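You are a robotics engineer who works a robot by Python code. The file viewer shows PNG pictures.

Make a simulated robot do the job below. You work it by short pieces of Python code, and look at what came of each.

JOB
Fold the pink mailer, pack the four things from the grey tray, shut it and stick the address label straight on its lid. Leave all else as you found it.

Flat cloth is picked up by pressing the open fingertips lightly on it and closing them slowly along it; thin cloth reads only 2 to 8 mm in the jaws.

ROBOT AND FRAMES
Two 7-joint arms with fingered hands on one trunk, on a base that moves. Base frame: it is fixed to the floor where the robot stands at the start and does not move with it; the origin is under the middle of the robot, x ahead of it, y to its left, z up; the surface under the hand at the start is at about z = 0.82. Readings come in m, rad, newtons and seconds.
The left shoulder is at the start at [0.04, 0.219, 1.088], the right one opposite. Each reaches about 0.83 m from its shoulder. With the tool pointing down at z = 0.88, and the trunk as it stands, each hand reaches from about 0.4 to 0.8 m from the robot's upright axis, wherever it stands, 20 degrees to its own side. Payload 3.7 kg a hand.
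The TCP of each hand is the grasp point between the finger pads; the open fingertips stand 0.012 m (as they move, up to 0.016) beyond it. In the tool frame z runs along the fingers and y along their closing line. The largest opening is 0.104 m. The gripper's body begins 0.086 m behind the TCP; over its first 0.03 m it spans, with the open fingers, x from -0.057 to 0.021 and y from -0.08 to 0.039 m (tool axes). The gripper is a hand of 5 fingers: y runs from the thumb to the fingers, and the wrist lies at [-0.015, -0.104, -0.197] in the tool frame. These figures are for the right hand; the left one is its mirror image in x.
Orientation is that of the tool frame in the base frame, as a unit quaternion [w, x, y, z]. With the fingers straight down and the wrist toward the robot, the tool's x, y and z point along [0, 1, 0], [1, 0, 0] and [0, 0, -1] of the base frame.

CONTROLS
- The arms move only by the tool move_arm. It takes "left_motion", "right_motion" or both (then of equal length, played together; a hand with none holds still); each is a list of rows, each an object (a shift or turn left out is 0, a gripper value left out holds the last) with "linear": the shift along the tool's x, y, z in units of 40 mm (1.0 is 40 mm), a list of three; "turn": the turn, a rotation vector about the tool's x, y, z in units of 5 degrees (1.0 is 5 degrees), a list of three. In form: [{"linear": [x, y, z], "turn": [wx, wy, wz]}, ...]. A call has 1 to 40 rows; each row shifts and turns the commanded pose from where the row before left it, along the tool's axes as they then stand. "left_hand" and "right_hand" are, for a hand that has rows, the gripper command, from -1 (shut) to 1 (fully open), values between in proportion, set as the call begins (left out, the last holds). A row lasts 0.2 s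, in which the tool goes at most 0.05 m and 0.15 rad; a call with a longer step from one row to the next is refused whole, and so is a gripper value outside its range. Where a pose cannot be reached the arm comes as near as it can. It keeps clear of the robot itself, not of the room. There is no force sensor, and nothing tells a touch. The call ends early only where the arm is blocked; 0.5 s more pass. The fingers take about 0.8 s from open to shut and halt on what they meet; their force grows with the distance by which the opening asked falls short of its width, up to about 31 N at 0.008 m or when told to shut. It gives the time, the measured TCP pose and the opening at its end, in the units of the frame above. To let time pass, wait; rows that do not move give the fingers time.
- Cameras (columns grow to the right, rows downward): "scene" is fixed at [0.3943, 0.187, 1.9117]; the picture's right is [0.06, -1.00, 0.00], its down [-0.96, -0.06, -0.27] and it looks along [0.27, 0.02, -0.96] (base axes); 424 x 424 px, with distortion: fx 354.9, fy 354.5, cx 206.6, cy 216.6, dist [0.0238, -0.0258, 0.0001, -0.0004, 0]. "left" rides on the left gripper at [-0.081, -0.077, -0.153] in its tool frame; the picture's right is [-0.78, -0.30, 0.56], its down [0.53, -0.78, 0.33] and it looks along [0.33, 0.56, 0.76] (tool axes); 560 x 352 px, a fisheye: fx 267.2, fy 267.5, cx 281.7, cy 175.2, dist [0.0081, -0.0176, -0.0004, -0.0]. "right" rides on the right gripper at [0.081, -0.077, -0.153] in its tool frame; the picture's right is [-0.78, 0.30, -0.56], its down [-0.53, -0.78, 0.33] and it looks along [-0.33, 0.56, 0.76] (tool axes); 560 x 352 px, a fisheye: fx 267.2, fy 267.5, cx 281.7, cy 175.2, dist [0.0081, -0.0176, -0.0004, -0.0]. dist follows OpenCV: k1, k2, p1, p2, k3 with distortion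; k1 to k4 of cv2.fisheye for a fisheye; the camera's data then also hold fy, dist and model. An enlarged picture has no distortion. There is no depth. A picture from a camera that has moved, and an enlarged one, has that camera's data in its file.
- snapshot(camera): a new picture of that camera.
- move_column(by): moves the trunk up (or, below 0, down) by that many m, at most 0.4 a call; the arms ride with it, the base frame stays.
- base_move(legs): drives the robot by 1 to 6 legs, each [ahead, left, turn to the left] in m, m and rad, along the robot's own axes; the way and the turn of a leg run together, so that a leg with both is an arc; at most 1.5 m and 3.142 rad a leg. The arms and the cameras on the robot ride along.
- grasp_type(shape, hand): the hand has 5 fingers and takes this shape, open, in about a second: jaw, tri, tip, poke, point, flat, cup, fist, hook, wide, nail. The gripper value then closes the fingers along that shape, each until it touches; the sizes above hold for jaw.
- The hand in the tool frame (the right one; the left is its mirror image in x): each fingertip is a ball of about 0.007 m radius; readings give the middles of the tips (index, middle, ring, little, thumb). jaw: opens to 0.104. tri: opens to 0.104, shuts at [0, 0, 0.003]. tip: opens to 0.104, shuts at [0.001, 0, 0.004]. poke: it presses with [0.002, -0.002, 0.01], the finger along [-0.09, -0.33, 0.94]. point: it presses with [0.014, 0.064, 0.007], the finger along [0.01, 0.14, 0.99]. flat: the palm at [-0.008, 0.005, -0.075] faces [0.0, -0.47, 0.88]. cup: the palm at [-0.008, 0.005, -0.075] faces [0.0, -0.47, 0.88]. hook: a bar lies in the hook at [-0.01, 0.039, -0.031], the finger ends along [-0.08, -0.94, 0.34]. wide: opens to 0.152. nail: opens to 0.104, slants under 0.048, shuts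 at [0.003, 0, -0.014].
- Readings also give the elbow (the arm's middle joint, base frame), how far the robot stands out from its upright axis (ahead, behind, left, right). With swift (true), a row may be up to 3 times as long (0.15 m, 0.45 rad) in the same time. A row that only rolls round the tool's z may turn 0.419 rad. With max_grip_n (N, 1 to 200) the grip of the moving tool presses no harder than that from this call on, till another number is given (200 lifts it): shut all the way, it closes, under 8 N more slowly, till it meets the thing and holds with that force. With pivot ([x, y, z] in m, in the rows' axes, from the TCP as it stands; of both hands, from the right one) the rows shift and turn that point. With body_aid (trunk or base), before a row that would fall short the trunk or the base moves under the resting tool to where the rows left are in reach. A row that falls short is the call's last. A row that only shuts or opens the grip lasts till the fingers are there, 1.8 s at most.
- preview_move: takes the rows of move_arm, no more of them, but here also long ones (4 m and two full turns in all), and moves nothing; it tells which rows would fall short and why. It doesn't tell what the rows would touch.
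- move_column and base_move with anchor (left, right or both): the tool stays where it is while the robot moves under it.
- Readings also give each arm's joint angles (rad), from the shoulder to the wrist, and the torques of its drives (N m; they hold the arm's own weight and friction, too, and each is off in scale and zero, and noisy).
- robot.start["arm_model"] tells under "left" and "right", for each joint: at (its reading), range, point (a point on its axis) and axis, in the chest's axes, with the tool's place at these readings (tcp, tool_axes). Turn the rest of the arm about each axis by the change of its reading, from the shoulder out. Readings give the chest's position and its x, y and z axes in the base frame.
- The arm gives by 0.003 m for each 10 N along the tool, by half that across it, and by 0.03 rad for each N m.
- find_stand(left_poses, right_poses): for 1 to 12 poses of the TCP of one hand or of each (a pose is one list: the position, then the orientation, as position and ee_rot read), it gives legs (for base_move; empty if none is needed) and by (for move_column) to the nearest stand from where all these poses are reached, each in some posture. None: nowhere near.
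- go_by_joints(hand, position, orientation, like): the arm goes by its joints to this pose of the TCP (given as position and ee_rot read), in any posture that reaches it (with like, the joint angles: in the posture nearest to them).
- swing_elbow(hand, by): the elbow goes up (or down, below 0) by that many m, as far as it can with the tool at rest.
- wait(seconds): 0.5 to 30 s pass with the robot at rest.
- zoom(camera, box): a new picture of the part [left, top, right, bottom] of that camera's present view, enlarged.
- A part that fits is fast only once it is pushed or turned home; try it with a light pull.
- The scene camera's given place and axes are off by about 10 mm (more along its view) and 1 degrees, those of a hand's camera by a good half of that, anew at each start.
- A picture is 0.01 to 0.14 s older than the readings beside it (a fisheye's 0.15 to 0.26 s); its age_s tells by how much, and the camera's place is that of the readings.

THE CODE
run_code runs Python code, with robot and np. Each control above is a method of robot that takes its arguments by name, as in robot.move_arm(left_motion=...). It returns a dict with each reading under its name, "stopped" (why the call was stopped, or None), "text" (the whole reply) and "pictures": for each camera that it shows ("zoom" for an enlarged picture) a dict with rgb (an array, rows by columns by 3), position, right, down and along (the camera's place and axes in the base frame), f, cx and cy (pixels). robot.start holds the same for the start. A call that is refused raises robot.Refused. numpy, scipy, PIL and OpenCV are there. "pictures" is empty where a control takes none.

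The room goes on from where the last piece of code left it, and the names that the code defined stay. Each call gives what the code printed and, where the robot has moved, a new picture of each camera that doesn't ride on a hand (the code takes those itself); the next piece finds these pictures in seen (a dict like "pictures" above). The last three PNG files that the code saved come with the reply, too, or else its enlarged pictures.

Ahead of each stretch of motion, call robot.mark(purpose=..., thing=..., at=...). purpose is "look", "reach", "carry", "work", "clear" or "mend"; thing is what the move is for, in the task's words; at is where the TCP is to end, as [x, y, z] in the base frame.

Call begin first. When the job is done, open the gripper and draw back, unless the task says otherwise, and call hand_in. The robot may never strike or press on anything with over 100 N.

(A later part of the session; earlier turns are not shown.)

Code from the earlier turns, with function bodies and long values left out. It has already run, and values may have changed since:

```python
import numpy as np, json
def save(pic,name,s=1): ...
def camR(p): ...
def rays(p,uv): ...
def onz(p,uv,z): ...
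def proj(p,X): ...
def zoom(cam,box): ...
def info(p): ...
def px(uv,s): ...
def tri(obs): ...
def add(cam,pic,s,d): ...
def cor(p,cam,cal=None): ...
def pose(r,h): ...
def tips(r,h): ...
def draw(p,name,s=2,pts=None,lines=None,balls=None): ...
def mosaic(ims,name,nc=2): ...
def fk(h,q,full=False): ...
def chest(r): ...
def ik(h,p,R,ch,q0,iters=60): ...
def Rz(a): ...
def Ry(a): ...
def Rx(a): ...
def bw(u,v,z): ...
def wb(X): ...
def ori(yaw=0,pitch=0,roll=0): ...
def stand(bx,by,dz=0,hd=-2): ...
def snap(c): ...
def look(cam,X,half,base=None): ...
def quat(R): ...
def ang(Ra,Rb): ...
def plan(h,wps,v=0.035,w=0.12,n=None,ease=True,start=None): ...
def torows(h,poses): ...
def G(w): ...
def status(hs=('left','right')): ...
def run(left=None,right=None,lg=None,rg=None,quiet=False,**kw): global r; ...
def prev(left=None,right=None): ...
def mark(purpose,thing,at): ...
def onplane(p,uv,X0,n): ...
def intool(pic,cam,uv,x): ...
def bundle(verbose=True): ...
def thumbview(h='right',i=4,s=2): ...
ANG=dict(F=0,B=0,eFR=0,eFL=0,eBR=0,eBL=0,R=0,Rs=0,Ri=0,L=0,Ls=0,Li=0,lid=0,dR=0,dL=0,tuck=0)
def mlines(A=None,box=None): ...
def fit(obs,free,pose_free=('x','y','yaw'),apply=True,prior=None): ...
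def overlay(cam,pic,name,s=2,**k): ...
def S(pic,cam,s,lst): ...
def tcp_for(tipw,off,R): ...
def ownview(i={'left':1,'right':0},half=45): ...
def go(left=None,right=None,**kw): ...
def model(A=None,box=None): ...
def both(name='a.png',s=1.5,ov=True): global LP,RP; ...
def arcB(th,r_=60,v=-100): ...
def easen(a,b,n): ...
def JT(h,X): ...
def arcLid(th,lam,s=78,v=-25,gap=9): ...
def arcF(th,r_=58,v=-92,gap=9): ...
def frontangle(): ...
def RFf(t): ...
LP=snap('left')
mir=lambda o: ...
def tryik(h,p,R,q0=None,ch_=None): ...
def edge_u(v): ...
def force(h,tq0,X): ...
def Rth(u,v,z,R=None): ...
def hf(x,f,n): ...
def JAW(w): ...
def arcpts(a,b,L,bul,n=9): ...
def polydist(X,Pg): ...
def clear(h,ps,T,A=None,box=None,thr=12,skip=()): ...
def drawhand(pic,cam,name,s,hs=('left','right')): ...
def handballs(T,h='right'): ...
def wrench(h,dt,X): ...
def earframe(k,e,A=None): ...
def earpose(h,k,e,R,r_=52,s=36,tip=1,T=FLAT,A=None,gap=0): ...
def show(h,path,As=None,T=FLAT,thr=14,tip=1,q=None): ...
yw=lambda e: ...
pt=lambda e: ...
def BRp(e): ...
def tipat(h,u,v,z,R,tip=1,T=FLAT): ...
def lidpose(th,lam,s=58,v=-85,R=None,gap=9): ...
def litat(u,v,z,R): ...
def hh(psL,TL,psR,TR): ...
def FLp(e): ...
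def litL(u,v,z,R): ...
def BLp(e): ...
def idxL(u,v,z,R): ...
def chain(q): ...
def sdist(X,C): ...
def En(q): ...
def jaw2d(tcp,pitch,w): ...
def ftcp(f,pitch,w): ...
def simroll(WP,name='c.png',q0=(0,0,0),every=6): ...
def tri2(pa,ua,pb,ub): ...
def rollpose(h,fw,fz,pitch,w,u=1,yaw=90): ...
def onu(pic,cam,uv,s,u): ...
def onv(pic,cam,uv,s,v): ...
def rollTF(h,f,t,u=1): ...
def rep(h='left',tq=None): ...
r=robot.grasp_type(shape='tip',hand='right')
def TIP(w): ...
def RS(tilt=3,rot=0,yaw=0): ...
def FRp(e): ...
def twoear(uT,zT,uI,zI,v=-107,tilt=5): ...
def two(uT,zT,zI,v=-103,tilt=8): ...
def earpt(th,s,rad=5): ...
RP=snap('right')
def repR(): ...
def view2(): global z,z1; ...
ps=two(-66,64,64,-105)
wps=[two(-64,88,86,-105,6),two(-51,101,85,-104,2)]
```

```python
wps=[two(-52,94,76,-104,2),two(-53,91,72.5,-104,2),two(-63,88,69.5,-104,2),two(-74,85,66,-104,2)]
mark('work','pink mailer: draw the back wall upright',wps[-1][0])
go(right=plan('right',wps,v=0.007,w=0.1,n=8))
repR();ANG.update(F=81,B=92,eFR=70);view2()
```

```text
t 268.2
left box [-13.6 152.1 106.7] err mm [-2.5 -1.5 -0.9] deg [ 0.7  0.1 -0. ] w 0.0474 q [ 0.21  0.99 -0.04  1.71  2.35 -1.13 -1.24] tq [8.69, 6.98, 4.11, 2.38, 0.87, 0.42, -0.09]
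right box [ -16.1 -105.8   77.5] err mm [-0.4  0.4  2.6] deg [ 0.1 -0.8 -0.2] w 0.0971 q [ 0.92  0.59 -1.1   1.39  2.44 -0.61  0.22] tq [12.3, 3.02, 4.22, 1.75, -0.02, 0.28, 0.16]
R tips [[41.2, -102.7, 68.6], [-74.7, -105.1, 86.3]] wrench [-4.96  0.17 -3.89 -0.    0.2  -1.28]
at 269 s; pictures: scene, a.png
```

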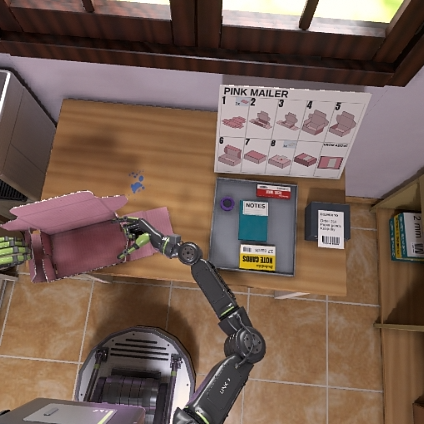

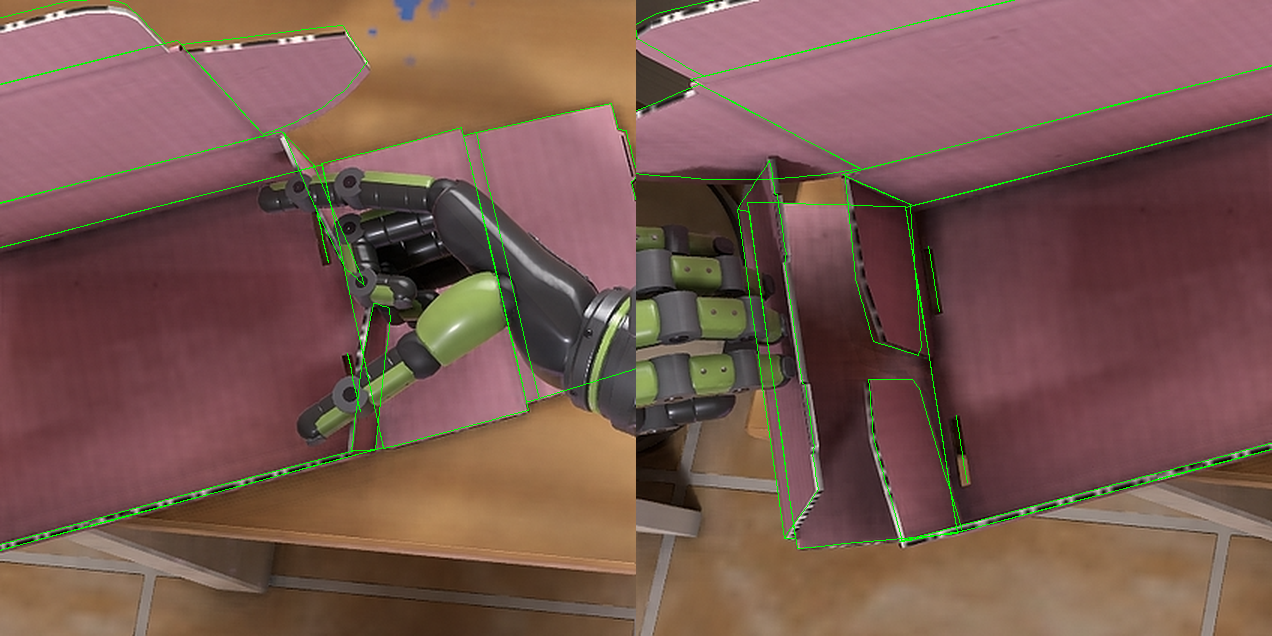

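```python
wps=[two(-74,76,66,-104,2),two(-74,71,65.5,-104,2),two(-70,68,65,-104,2),two(-66.5,64.5,63.5,-104,2)]
mark('work','pink mailer: hold front and back walls upright',wps[-1][0])
go(right=plan('right',wps,v=0.005,w=0.04,n=8))
repR();ANG.update(F=86.5,B=86.5,eFR=70);view2();both('b.png',1.5)
```

```text
t 270.9
left box [-13.6 153.4 105.8] err mm [-2.5 -0.1 -1.8] deg [ 0.7  0.1 -0.1] w 0.0475 q [ 0.21  0.99 -0.04  1.71  2.35 -1.13 -1.24] tq [8.78, 7.07, 4.03, 2.31, 0.88, 0.43, -0.12]
right box [  -8.3 -104.9   70.6] err mm [-1.   1.2  6.9] deg [-0.  -0.2  0. ] w 0.0911 q [ 0.82  0.5  -0.94  1.3   2.42 -0.7   0.02] tq [9.48, 3.49, 0.67, 0.21, -1.27, 0.15, -0.27]
R tips [[39.6, -99.2, 71.6], [-66.7, -102.2, 74.7]] wrench [ -4.45   1.74 -10.47  -0.06   0.16  -1.14]
at 272 s; pictures: scene, a.png, b.png
```

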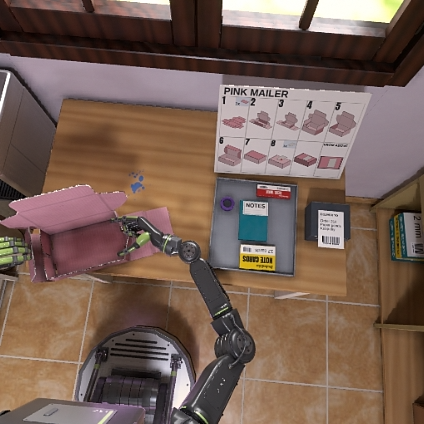

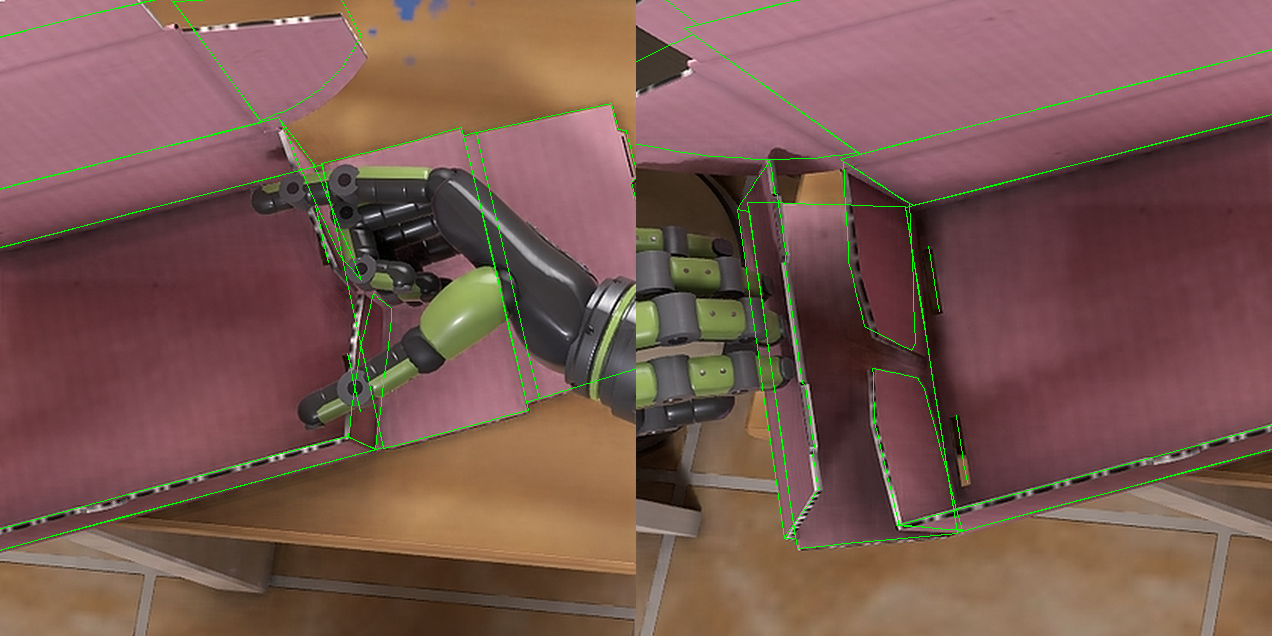

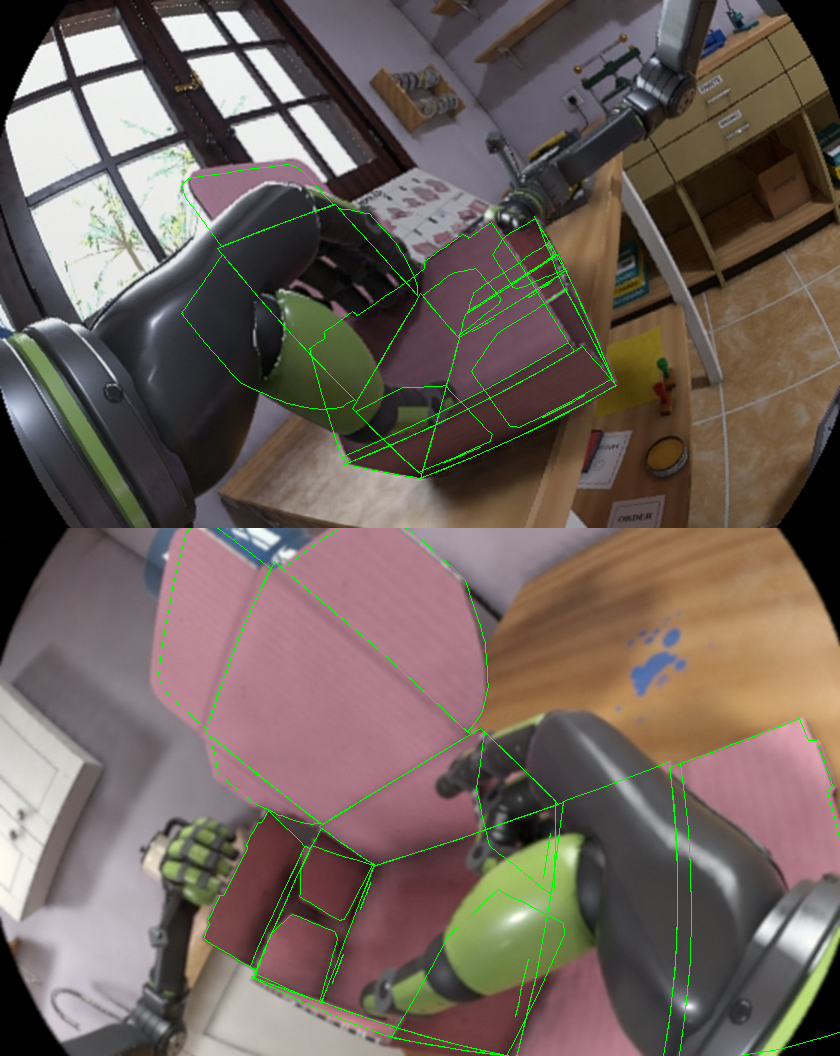

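```python
ANG.update(B=90,F=86,eFR=75,eBR=85)
WP=[(-14,126,48,48),(-17,114,48,48),(5,108,37,48),(25,97,29,48),(40,82,19,48),(50,65,8,48),(53,48,2,48),(38,36,2,32),(26,30,2,20),(14.5,27,2,9)]
q=simroll(WP,'c.png',q0=(55,20,50),every=5)
print(prev(left=plan('left',[rollpose('left',*a) for a in WP[1:]],v=0.02,w=0.12)))
```

```text
[-14. 126.  48.  48.] th 51 phi 73 r 71 thumb [-57.  80.] [('idxT', 2), ('midT', 2)]
[-17. 113.  48.  48.] th 44 phi 114 r 66 thumb [-60.  67.] []
[ -4. 110.  41.  48.] th 16 phi 109 r 108 thumb [-52.  70.] [('thT', 2)]
[ 10. 106.  35.  48.] th 13 phi 118 r 118 thumb [-42.  71.] [('thT', 2)]
[22. 99. 30. 48.] th 10 phi 127 r 125 thumb [-33.  68.] [('thT', 2)]
[33. 90. 25. 48.] th 9 phi 133 r 129 thumb [-25.  66.] [('thT', 2)]
[41. 81. 18. 48.] th 8 phi 138 r 132 thumb [-19.  62.] [('thT', 2)]
[48. 70. 11. 48.] th 13 phi 124 r 130 thumb [-14.  60.] [('th', 2), ('th', 2)]
[52. 57.  4. 48.] th 11 phi 130 r 130 thumb [-11.  54.] [('th', 2), ('th', 2)]
[51. 44.  2. 46.] th 7 phi 138 r 129 thumb [-10.  44.] [('th', 2), ('th', 2)]
[37. 36.  2. 31.] th 3 phi 145 r 115 thumb [-9. 35.] [('th', 2), ('th', 2)]
[24. 29.  2. 18.] th 0 phi 150 r 101 thumb [-9. 29.] [('th', 2), ('th', 2)]
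[15. 27.  2.  9.] th 0 phi 151 r 92 thumb [-9. 27.] [('th', 2), ('th', 2)]
12 rows: every row is in reach
left fingertips at the last pose, as now bent (base frame): [[0.538, 0.629, 0.849], [0.554, 0.634, 0.849], [0.571, 0.639, 0.853], [0.584, 0.642, 0.865], [0.524, 0.691, 0.848]]
every row is in reach
left fingertips at the last pose, as now bent (base frame): [[0.538, 0.629, 0.849], [0.554, 0.634, 0.849], [0.571, 0.639, 0.853], [0.584, 0.642, 0.865], [0.524, 0.691, 0.848]]
at 275 s; pictures: scene, c.png
```

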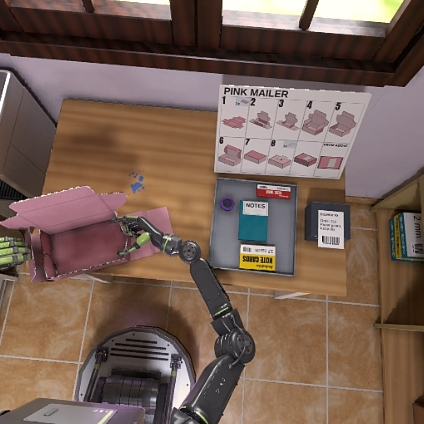

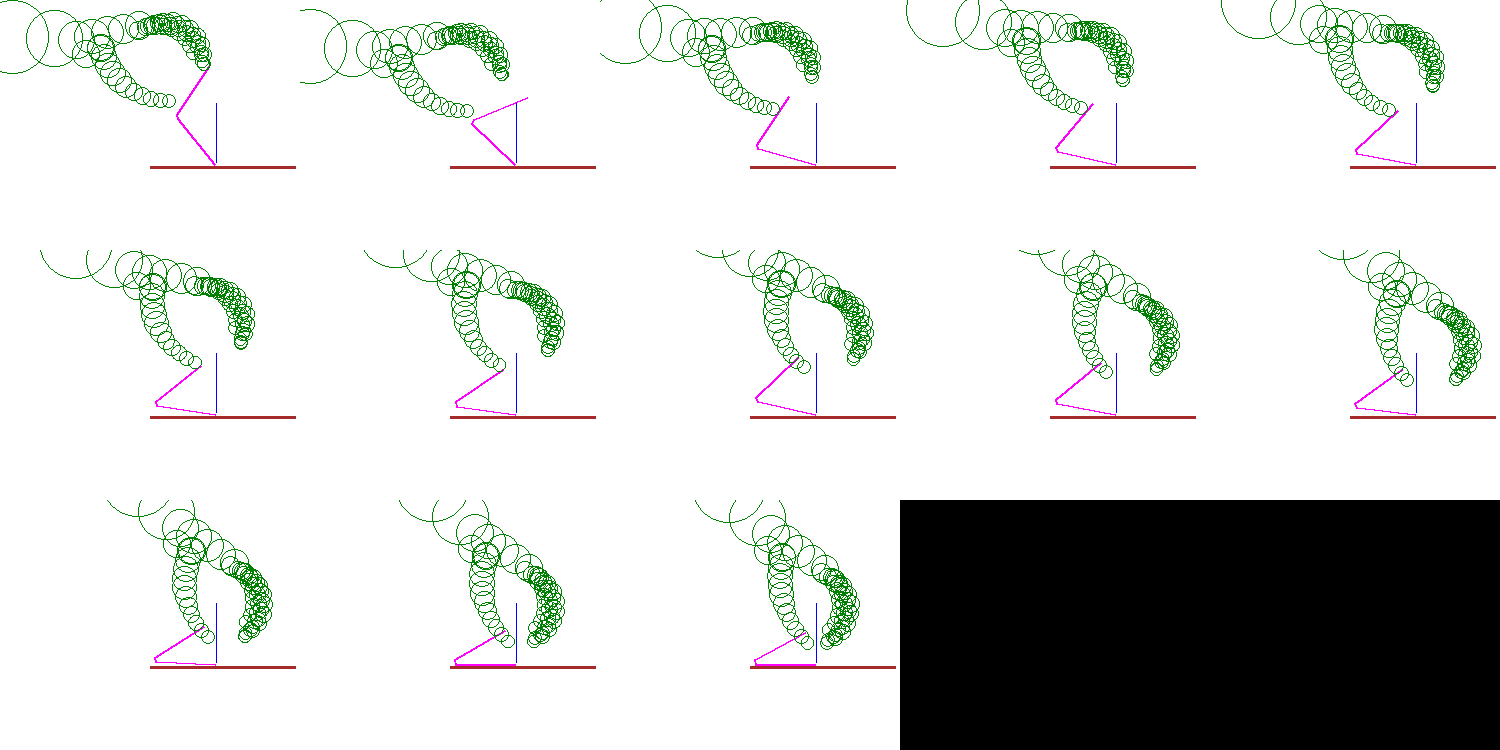

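```python
TQL=np.array(r['left_joint torques'])
WP=[(-16,115,50,48),(3,108,46,48),(24,98,40,48),(39,84,29,48),(48,69,16,48)]
wps=[rollpose('left',*a) for a in WP]
mark('work','pink mailer: roll the left inner wall in',wps[-1][0])
go(left=plan('left',wps,v=0.014,w=0.1))
rep();repR();ANG.update(L=86,Ls=35,Li=75);view2();both('b.png',1.5,False)
```

```text
t 277.1
left box [-12.7  98.2  63.1] err mm [-2.7 -1.7 -1.2] deg [ 0.4 -0.1 -0.1] w 0.048 q [ 0.71  0.99 -0.54  1.82  1.76 -1.18 -0.7 ] tq [11.6, 4.18, 3.85, 1.59, 0.26, 0.48, -0.04]
right box [  -8.4 -107.    70.9] err mm [-1.1 -0.9  7.2] deg [-0.2  0.2  0.1] w 0.0854 q [ 0.82  0.5  -0.94  1.3   2.42 -0.7   0.02] tq [8.06, 3.36, 0.58, 0.1, -1.42, 0.03, -0.39]
tips u,w,z [[-18.2, 49.8, 68.3], [-1.7, 50.9, 67.2], [15.3, 49.4, 72.3], [29.7, 48.5, 83.6], [-12.1, -12.0, 51.9]]
wrench [ 14.88 -14.93   5.21   3.77   2.09  -2.26]
R tips [[41.5, -102.9, 70.0], [-61.6, -104.9, 72.7]] wrench [ -5.86   2.09 -12.55   0.24  -0.16  -1.37]
at 279 s; pictures: scene, a.png, b.png
```

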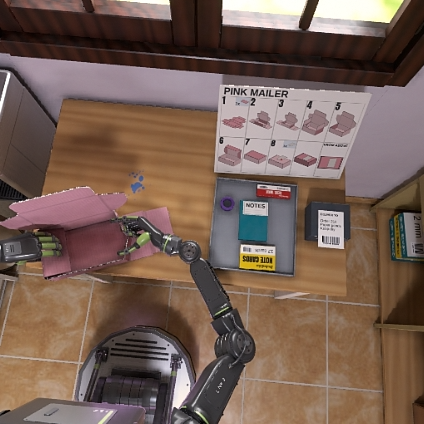

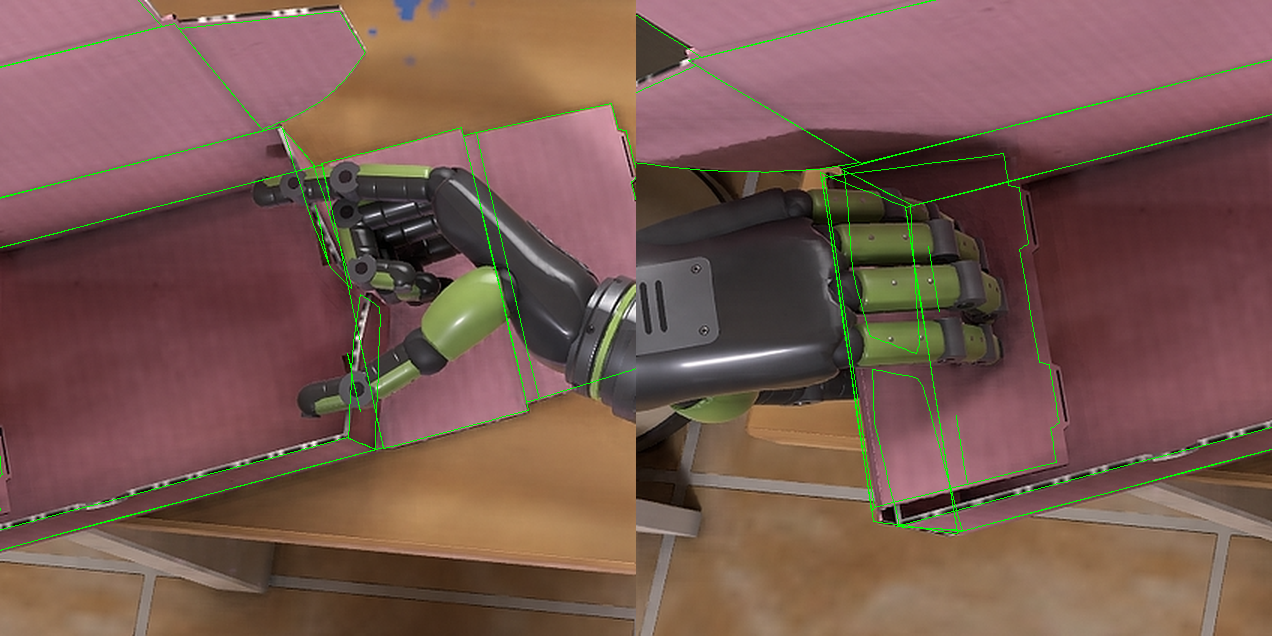

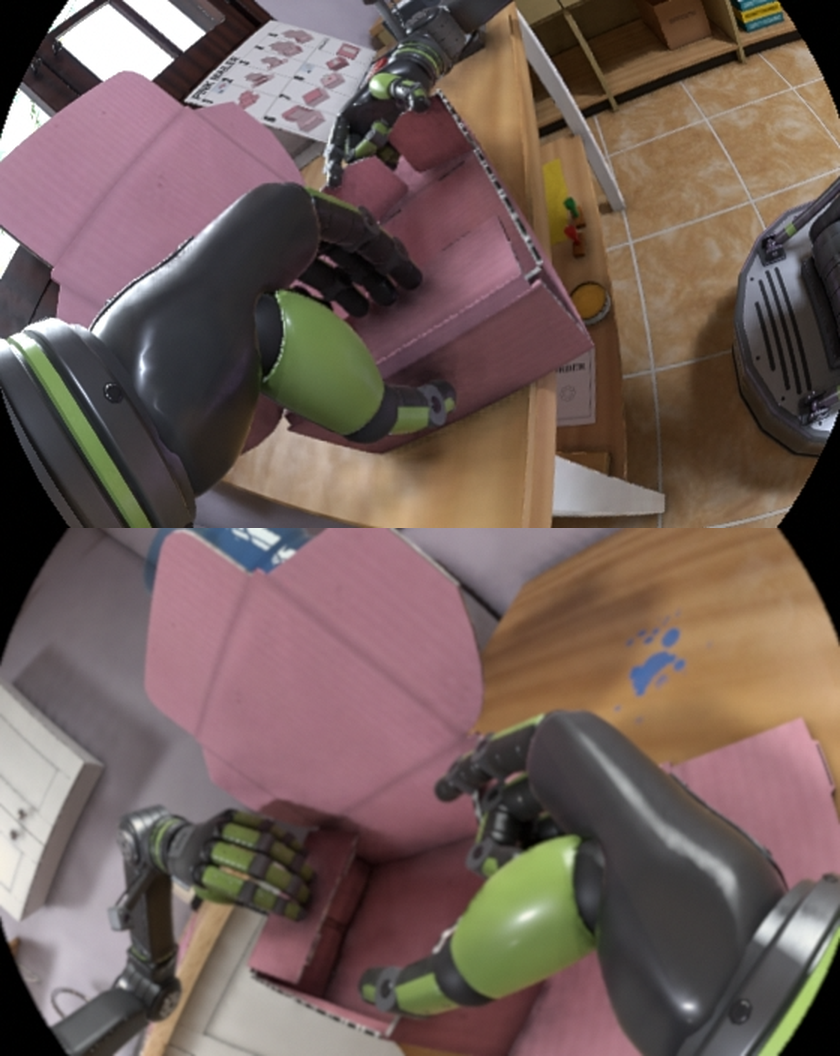

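```python
TQL=np.array(r['left_joint torques'])
WP=[(51,58,9,48),(52.5,47,2,48)]
wps=[rollpose('left',*a,u=3) for a in WP]
mark('work','pink mailer: roll the left inner wall in',wps[-1][0])
go(left=plan('left',wps,v=0.01,w=0.08))
rep();repR();ANG.update(L=89,Ls=55,Li=72);view2();both('b.png',1.5,False)
```

```text
t 280.4
left box [-10.1  94.1  48.9] err mm [-2.1 -1.5 -1. ] deg [ 0.6  0.3 -0.2] w 0.0488 q [ 0.89  0.9  -0.69  1.8   1.57 -1.36 -0.54] tq [12.18, 3.83, 3.97, 1.47, 0.32, 0.55, -0.14]
right box [  -8.1 -107.2   70.5] err mm [-0.8 -1.1  6.8] deg [-0.1  0.   0.1] w 0.0842 q [ 0.82  0.5  -0.94  1.3   2.42 -0.7   0.02] tq [8.97, 3.7, 0.16, 0.19, -1.41, -0.02, -0.36]
tips u,w,z [[-17.5, 53.6, 46.5], [0.9, 55.0, 44.8], [17.9, 54.8, 50.1], [32.4, 56.7, 61.2], [-9.4, -9.8, 45.6]]
wrench [ 2.1  -1.29  1.02  0.3   0.39 -0.39]
R tips [[40.4, -102.2, 70.6], [-61.3, -105.9, 73.0]] wrench [ -5.53   1.71 -11.34  -0.05   0.07  -1.2 ]
at 282 s; pictures: scene, a.png, b.png
```

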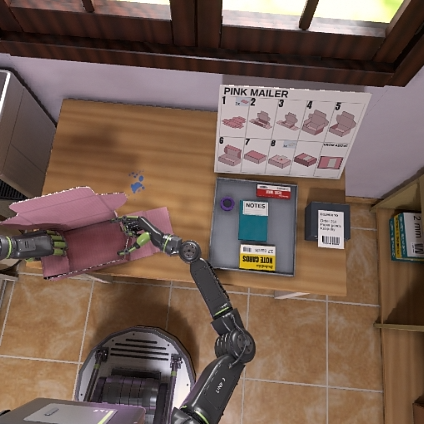

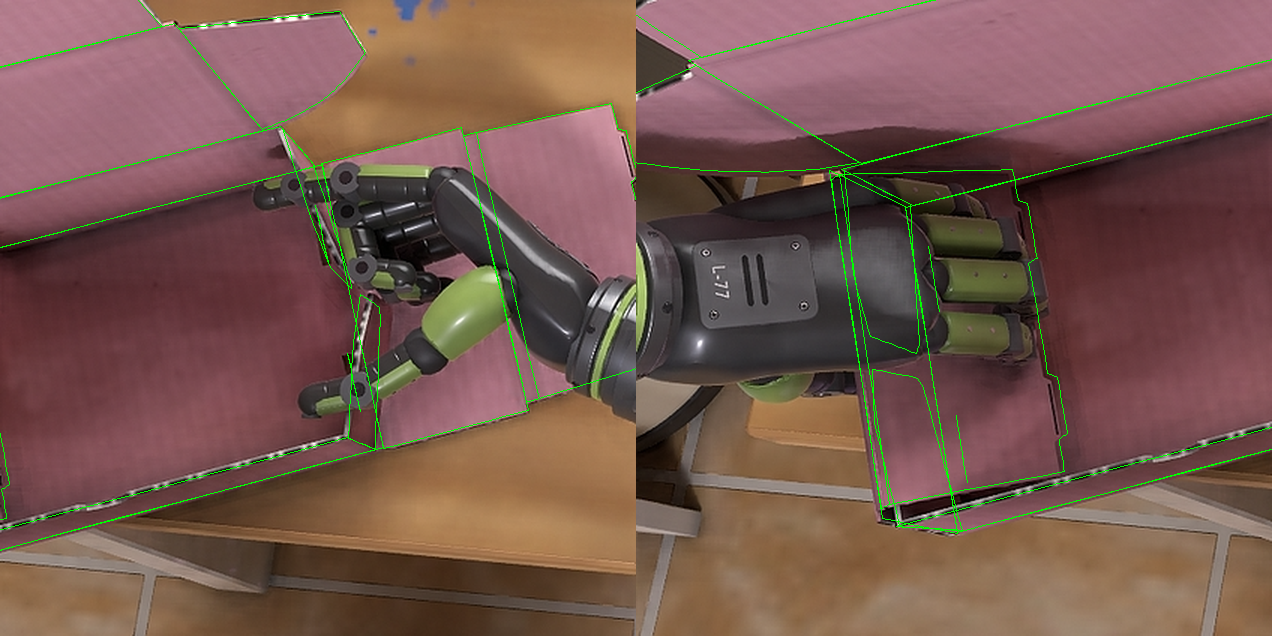

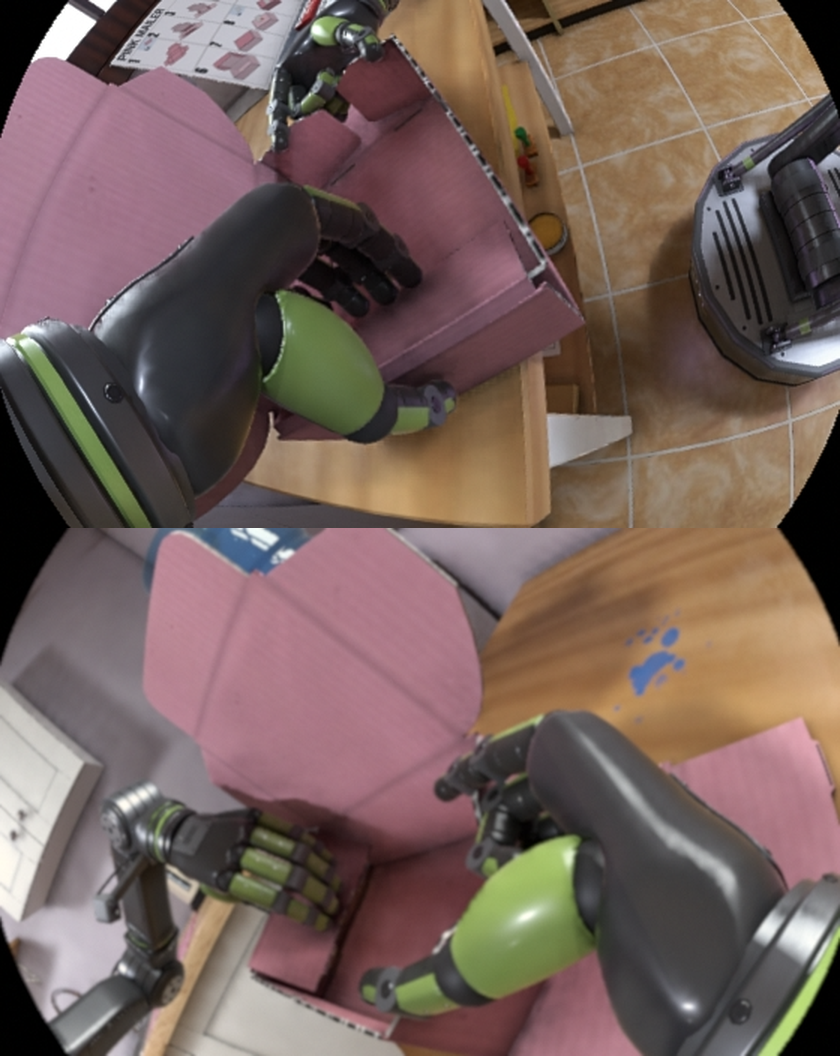

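```python
mark('work','pink mailer: press the left inner wall out against the ears',rollpose('left',25.8,31,2,30,u=3)[0])
go(left=plan('left',[rollpose('left',43.5,38,2,48,u=3)],n=2),quiet=True)
go(left=plan('left',[rollpose('left',25.8,31,2,30,u=3)],n=3),lg=G(0.030))
rep();repR();ANG.update(L=89,Ls=80,Li=85);view2();both('b.png',1.5,False)
```

```text
t 284.5
left box [ -8.9 110.3  32.5] err mm [-0.9 -3.  -1.7] deg [ 0.6  0.3 -0.3] w 0.0395 q [ 0.83  0.95 -0.68  1.8   1.59 -1.33 -0.6 ] tq [12.75, 3.88, 4.32, 1.56, 0.1, 0.4, -0.11]
right box [  -8.1 -107.4   70.4] err mm [-0.8 -1.3  6.7] deg [-0.2  0.3  0.1] w 0.0855 q [ 0.82  0.5  -0.94  1.3   2.42 -0.69  0.03] tq [8.68, 3.75, 0.44, 0.35, -1.41, 0.06, -0.39]
tips u,w,z [[-14.8, 36.3, 29.4], [2.1, 36.3, 29.5], [18.7, 35.7, 32.9], [33.9, 33.6, 45.0], [-8.9, -13.5, 29.9]]
wrench [ 2.74 -2.14  2.51  0.92  0.44 -0.39]
R tips [[40.6, -102.7, 69.4], [-61.2, -106.1, 73.1]] wrench [ -7.16   2.05 -11.11  -0.07   0.03  -1.64]
at 286 s; pictures: scene, a.png, b.png
```

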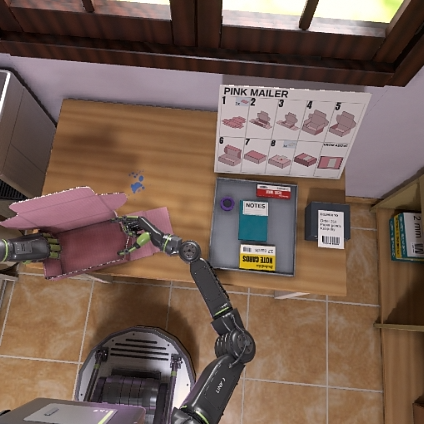

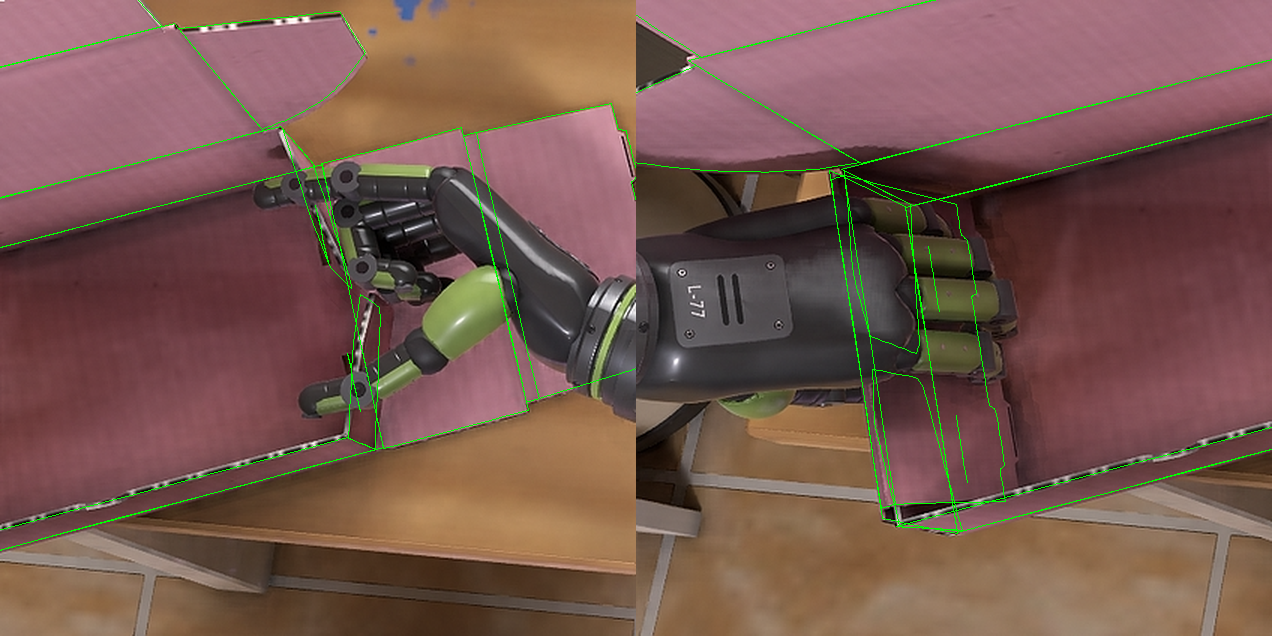

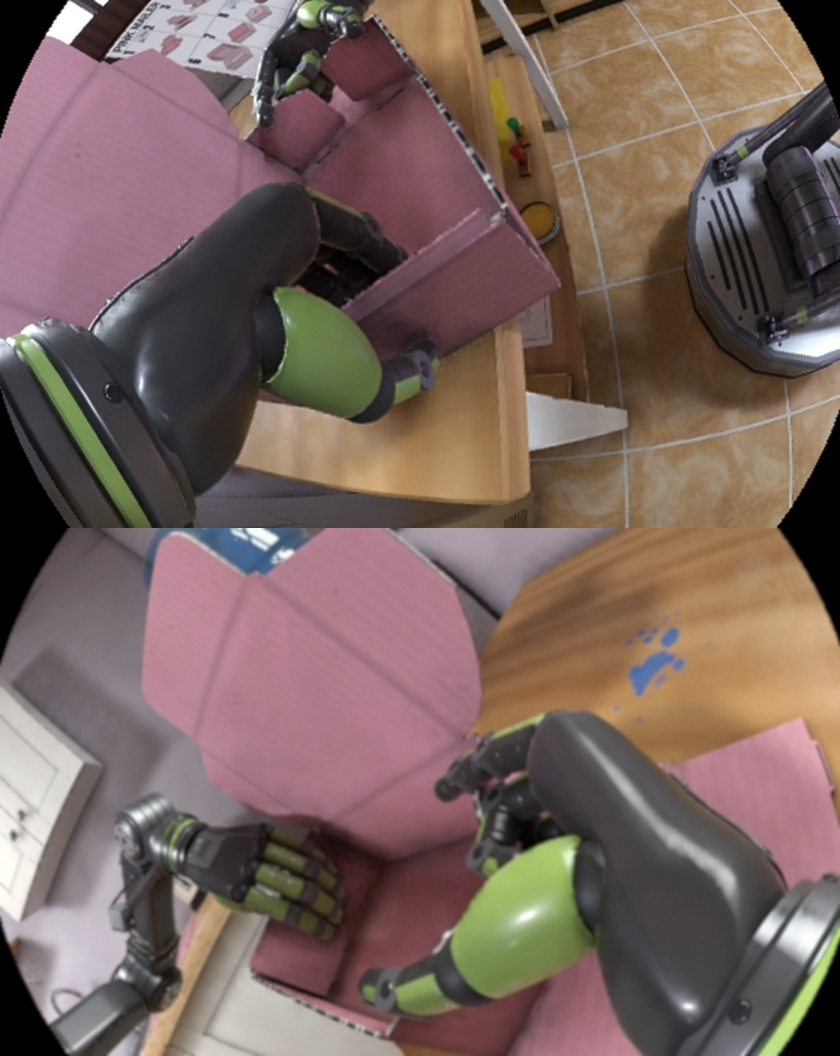

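```python
go(left=plan('left',[rollpose('left',24.5,29,2,30,u=3)],n=5),lg=-1)
rep();repR();ANG.update(L=90,Ls=90,Li=90);view2();both('b.png',1.5,False)
```

```text
t 290.8
left box [-10.2 116.4  28.4] err mm [-2.2  1.8 -3.8] deg [ 0.9  0.4 -0.4] w 0.016 q [ 0.84  0.96 -0.7   1.8   1.6  -1.32 -0.61] tq [12.71, 2.32, 4.81, 2.16, 0.87, 1.63, 0.06]
right box [  -6.3 -104.6   71.9] err mm [1.  1.5 8.2] deg [-0.3  0.1  0. ] w 0.0849 q [ 0.82  0.5  -0.94  1.3   2.42 -0.7   0.03] tq [8.67, 3.62, 0.66, 0.72, -1.3, -0.08, -0.45]
tips u,w,z [[-16.3, 16.9, 25.6], [-0.6, 17.9, 27.1], [17.6, 17.8, 28.9], [32.6, 17.8, 41.6], [-10.3, -2.5, 28.9]]
wrench [ 0.81 -3.98  1.43 -0.32  0.1   0.05]
R tips [[41.6, -99.8, 71.1], [-60.9, -101.9, 74.8]] wrench [ -8.35   2.08 -10.82   0.06  -0.13  -1.74]
at 292 s; pictures: scene, a.png, b.png
```

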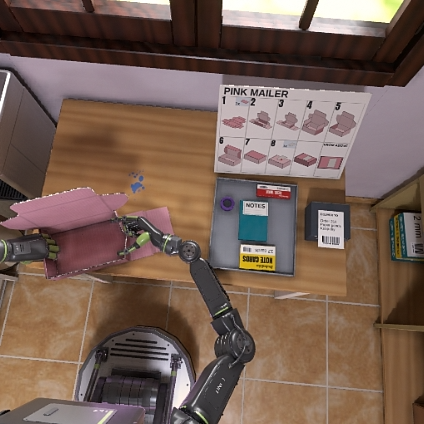

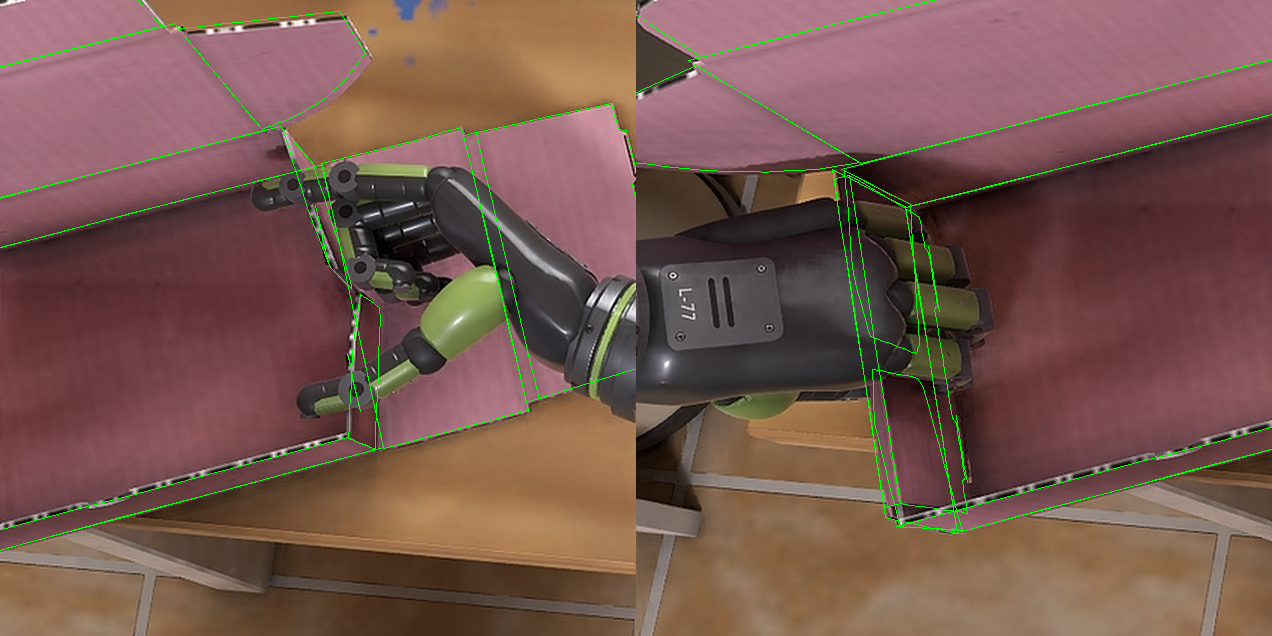

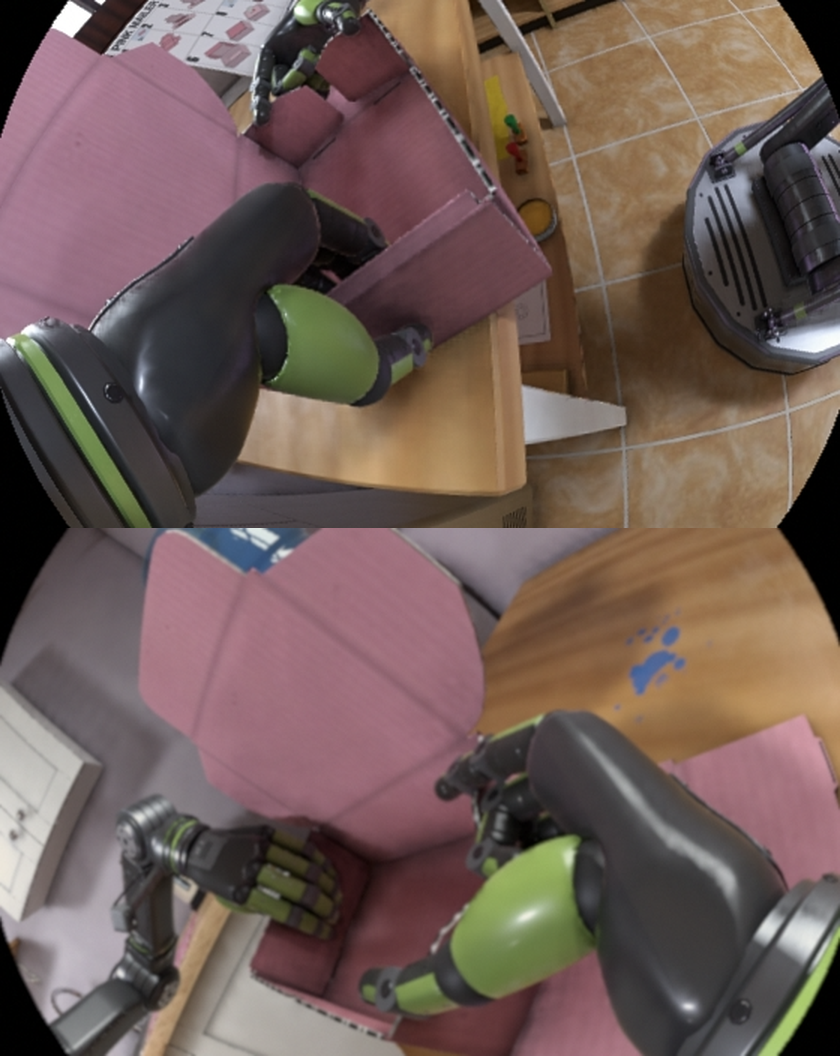

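```python
print(r['text']);print(list(r.keys()))
za=zoom('scene',[35,245,75,285]);zb=look('right',bw(0,110,20),55,RP);zc=zoom('left',[270,90,390,210])
mosaic([draw(cor(za,'scene'),'a.png',1.5),draw(cor(zb,'right'),'a.png',636/560),draw(cor(zc,'left'),'a.png',636/560)],'a.png',2)
```

```text
time_s: 290.8
left_position: [0.5346, 0.6636, 0.8517]
left_ee_rot: [0.009, 0.987, 0.158, 0.001]
left_grip_width: 0.016
left_shape: jaw
left_fingertips: [[-0.006, 0.0163, 0.0031], [0.0097, 0.0172, 0.0016], [0.0279, 0.0171, -0.0002], [0.0429, 0.0172, -0.0129], [-0.0001, -0.0031, -0.0006]]
left_joint angles: [0.838, 0.965, -0.705, 1.799, 1.6, -1.316, -0.606]
left_joint torques: [12.71, 2.32, 4.81, 2.16, 0.87, 1.63, 0.06]
left_elbow: [0.2783, 0.9241, 0.9721]
right_position: [0.6087, 0.4553, 0.8952]
right_ee_rot: [-0.565, 0.424, 0.583, 0.401]
right_grip_width: 0.0849
right_shape: tip
right_fingertips: [[-0.0001, 0.0479, 0.0048], [-0.0091, -0.0036, -0.0467], [-0.0248, -0.0074, -0.0548], [-0.0365, -0.0081, -0.0619], [0.0024, -0.0546, 0.0026]]
right_joint angles: [0.822, 0.503, -0.944, 1.3, 2.419, -0.695, 0.03]
right_joint torques: [8.67, 3.62, 0.66, 0.72, -1.3, -0.08, -0.45]
right_elbow: [0.3163, 0.0907, 0.9016]
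left joints allow a turn about the tool's z of: [2.618, -3.142]
trunk travel left (down, up): [-0.325, 0.146]
robot x, y, heading: [0.0698, 0.4571, -0.026]
stands out: [0.608, 0.388, 0.552, 0.436]
chest position: [0.0702, 0.4589, 1.087]
chest axes: [[0.9994, -0.0335, -0.0002], [0.0335, 0.9994, -0.0015], [0.0002, 0.0015, 1.0]]
['stopped', 'text', 'time_s', 'left_position', 'left_ee_rot', 'left_grip_width', 'left_shape', 'left_fingertips', 'left_joint angles', 'left_joint torques', 'left_elbow', 'right_position', 'right_ee_rot', 'right_grip_width', 'right_shape', 'right_fingertips', 'right_joint angles', 'right_joint torques', 'right_elbow', "left joints allow a turn about the tool's z of", 'trunk travel left (down, up)', 'robot x, y, heading', 'stands out', 'chest position', 'chest axes', 'pictures']
at 295 s; pictures: a.png
```

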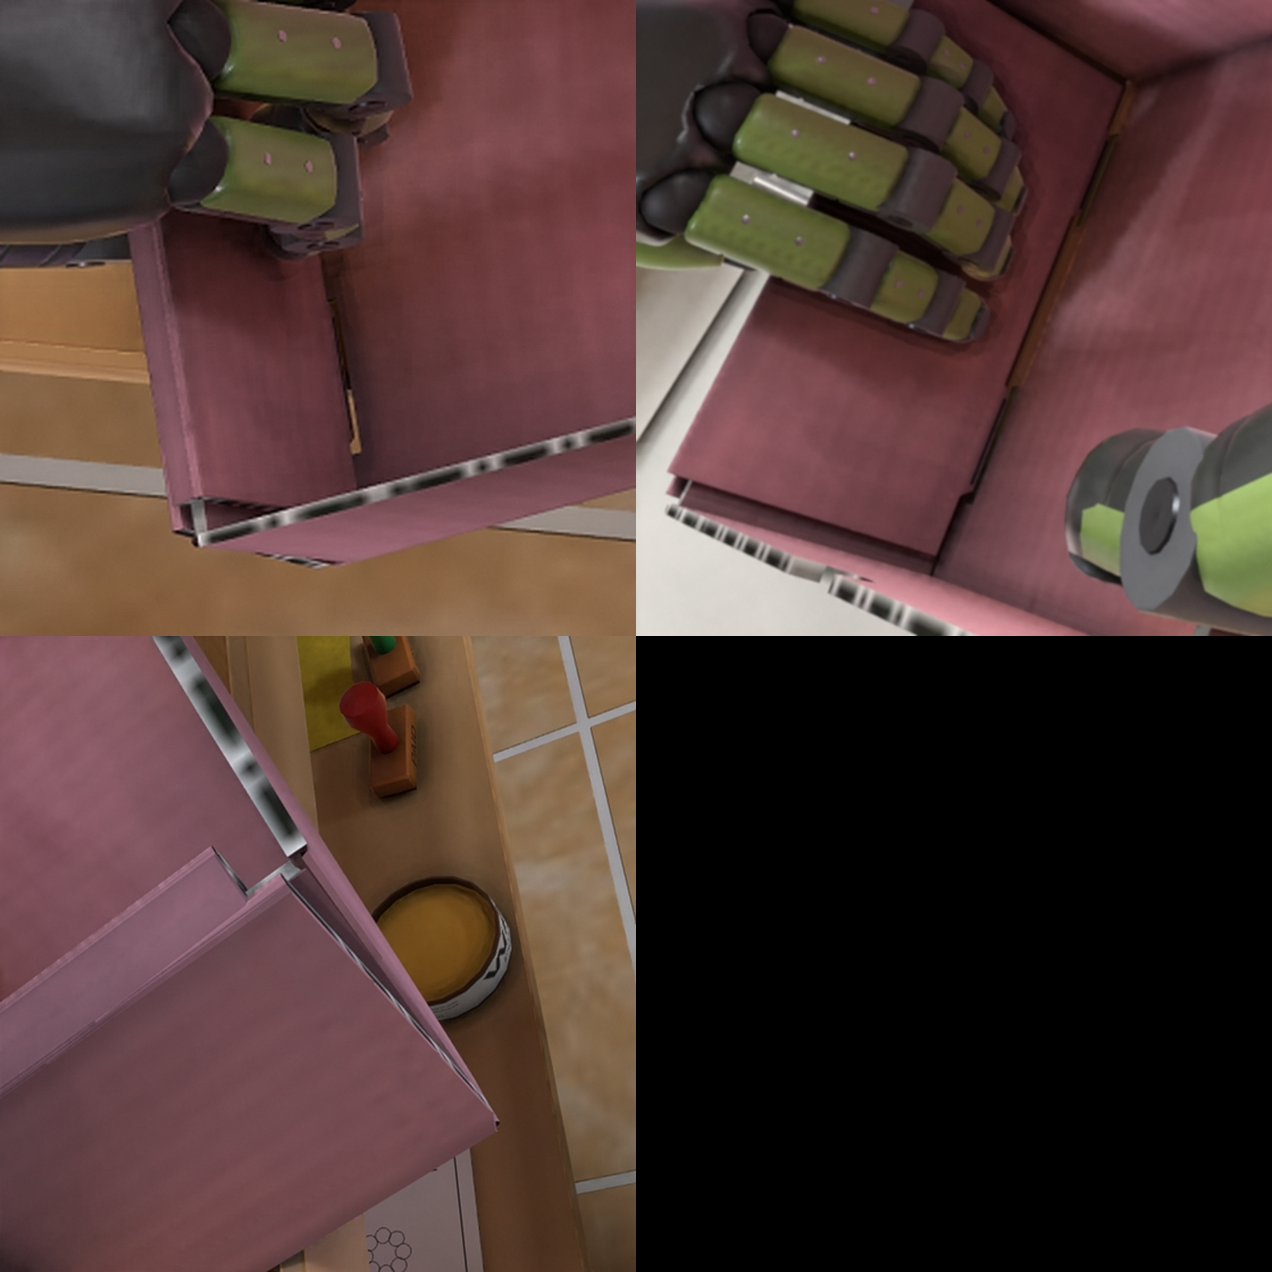

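```python
s=636/560
def T3(*o): 
    return tri(*o) if False else None
A=cor(za,'scene');B_=cor(zb,'right');C=cor(zc,'left')
def trin(obs):
    M=np.zeros((3,3));b=np.zeros(3);L=[]
    for p,uv in obs:
        d=rays(p,np.array(uv,float))[0];P=np.eye(3)-np.outer(d,d);M+=P;b+=P@p['position'];L.append((P,p['position']))
    X=np.linalg.solve(M,b);return np.round(wb(X),1),[round(float(np.linalg.norm(P@(X-o))*1000),1) for P,o in L]
print('spine inner front',trin([(A,px((207,499),1.5)),(B_,px((668-636,470),s)),(C,px((213,850-636),s))]))
print('front wall top-left',trin([(A,px((199,540),1.5)),(B_,px((668-636,508),s)),(C,px((300,850-636),s))]))
print('outer wall top front',trin([(A,px((174,531),1.5)),(B_,px((668-636,490),s)),(C,px((282,876-636),s))]))
print('inner wall bottom front',trin([(A,px((356,497),1.5)),(B_,px((938-636,556),s))]))
zb2=look('right',bw(-35,109,3),18,RP);zb3=look('right',bw(40,109,3),18,RP);za2=look('scene',bw(-40,109,3),9)
mosaic([draw(cor(zb2,'right'),'a.png',1),draw(cor(zb3,'right'),'a.png',1),draw(cor(za2,'scene'),'a.png',560/424)],'a.png',3)
```

```text
spine inner front (array([-72.2, 107.8,  76.8]), [0.7, 0.5, 0.5])
front wall top-left (array([-79.1, 111.6,  72.2]), [0.3, 0.3, 0.1])
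outer wall top front (array([-76.2, 114.7,  73.8]), [0.4, 0.4, 0.4])
inner wall bottom front (array([-67.1, 107.6,   4. ]), [2.4, 2.4])
at 297 s; pictures: a.png
```

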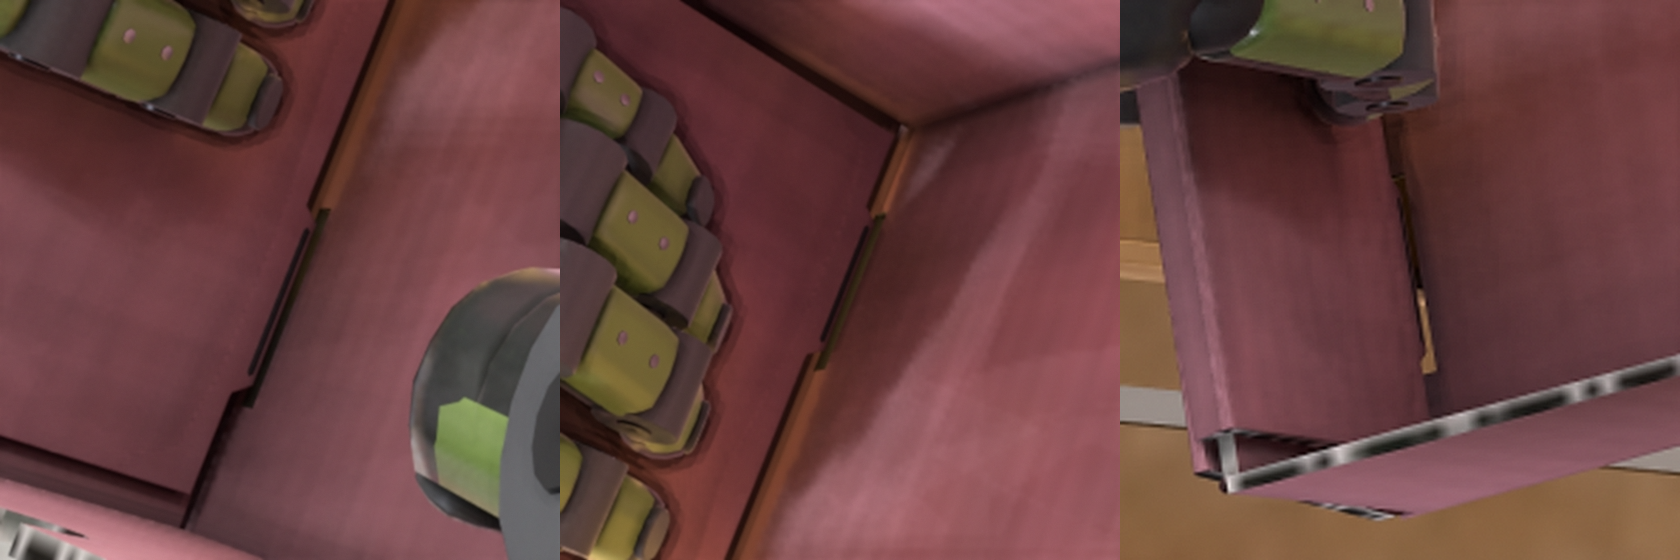

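```python
TQL=np.array(r['left_joint torques'])
ps=rollpose('left',25.5,12,0,30,u=2)
mark('work','pink mailer: press the left wall down into its slots',ps[0])
go(left=plan('left',[ps],n=5))
rep();print([l for l in r['text'].split('\n') if not any(l.startswith(k) for k in r.keys())])
def slotview():
    global za,zb,zc,zb2,zb3,RP,LP
    RP=snap('right');LP=snap('left');zb2=look('right',bw(-35,109,3),18,RP);zb3=look('right',bw(40,109,3),18,RP);za=look('scene',bw(-55,109,40),14);zc=look('left',bw(-72,110,74),25,LP)
    mosaic([draw(cor(zb2,'right'),'a.png',1),draw(cor(zb3,'right'),'a.png',1),draw(cor(za,'scene'),'a.png',560/424),draw(cor(zc,'left'),'a.png',1)],'a.png',2)
slotview()
```

```text
t 298.7
left box [ -8.8 117.2  26. ] err mm [ 0.2  3.7 10. ] deg [ 0.  -0.8  0.2] w 0.0167 q [ 0.84  0.96 -0.71  1.8   1.57 -1.31 -0.59] tq [3.05, -0.36, -1.51, 0.9, -0.29, 0.63, -0.16]
right box [  -7.5 -106.4   71.4] err mm [-0.2 -0.3  7.7] deg [-0.3  0.1  0. ] w 0.0848 q [ 0.82  0.5  -0.94  1.3   2.42 -0.7   0.03] tq [9.73, 2.69, 0.67, 1.16, -1.14, -0.32, -0.37]
tips u,w,z [[-15.8, 14.7, 23.5], [2.2, 15.5, 25.1], [17.6, 15.4, 27.2], [34.0, 16.8, 39.6], [-8.7, -1.3, 25.5]]
wrench [ -1.46  -4.91 -22.28  -0.25  -0.78   0.26]
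[]
at 300 s; pictures: scene, a.png
```

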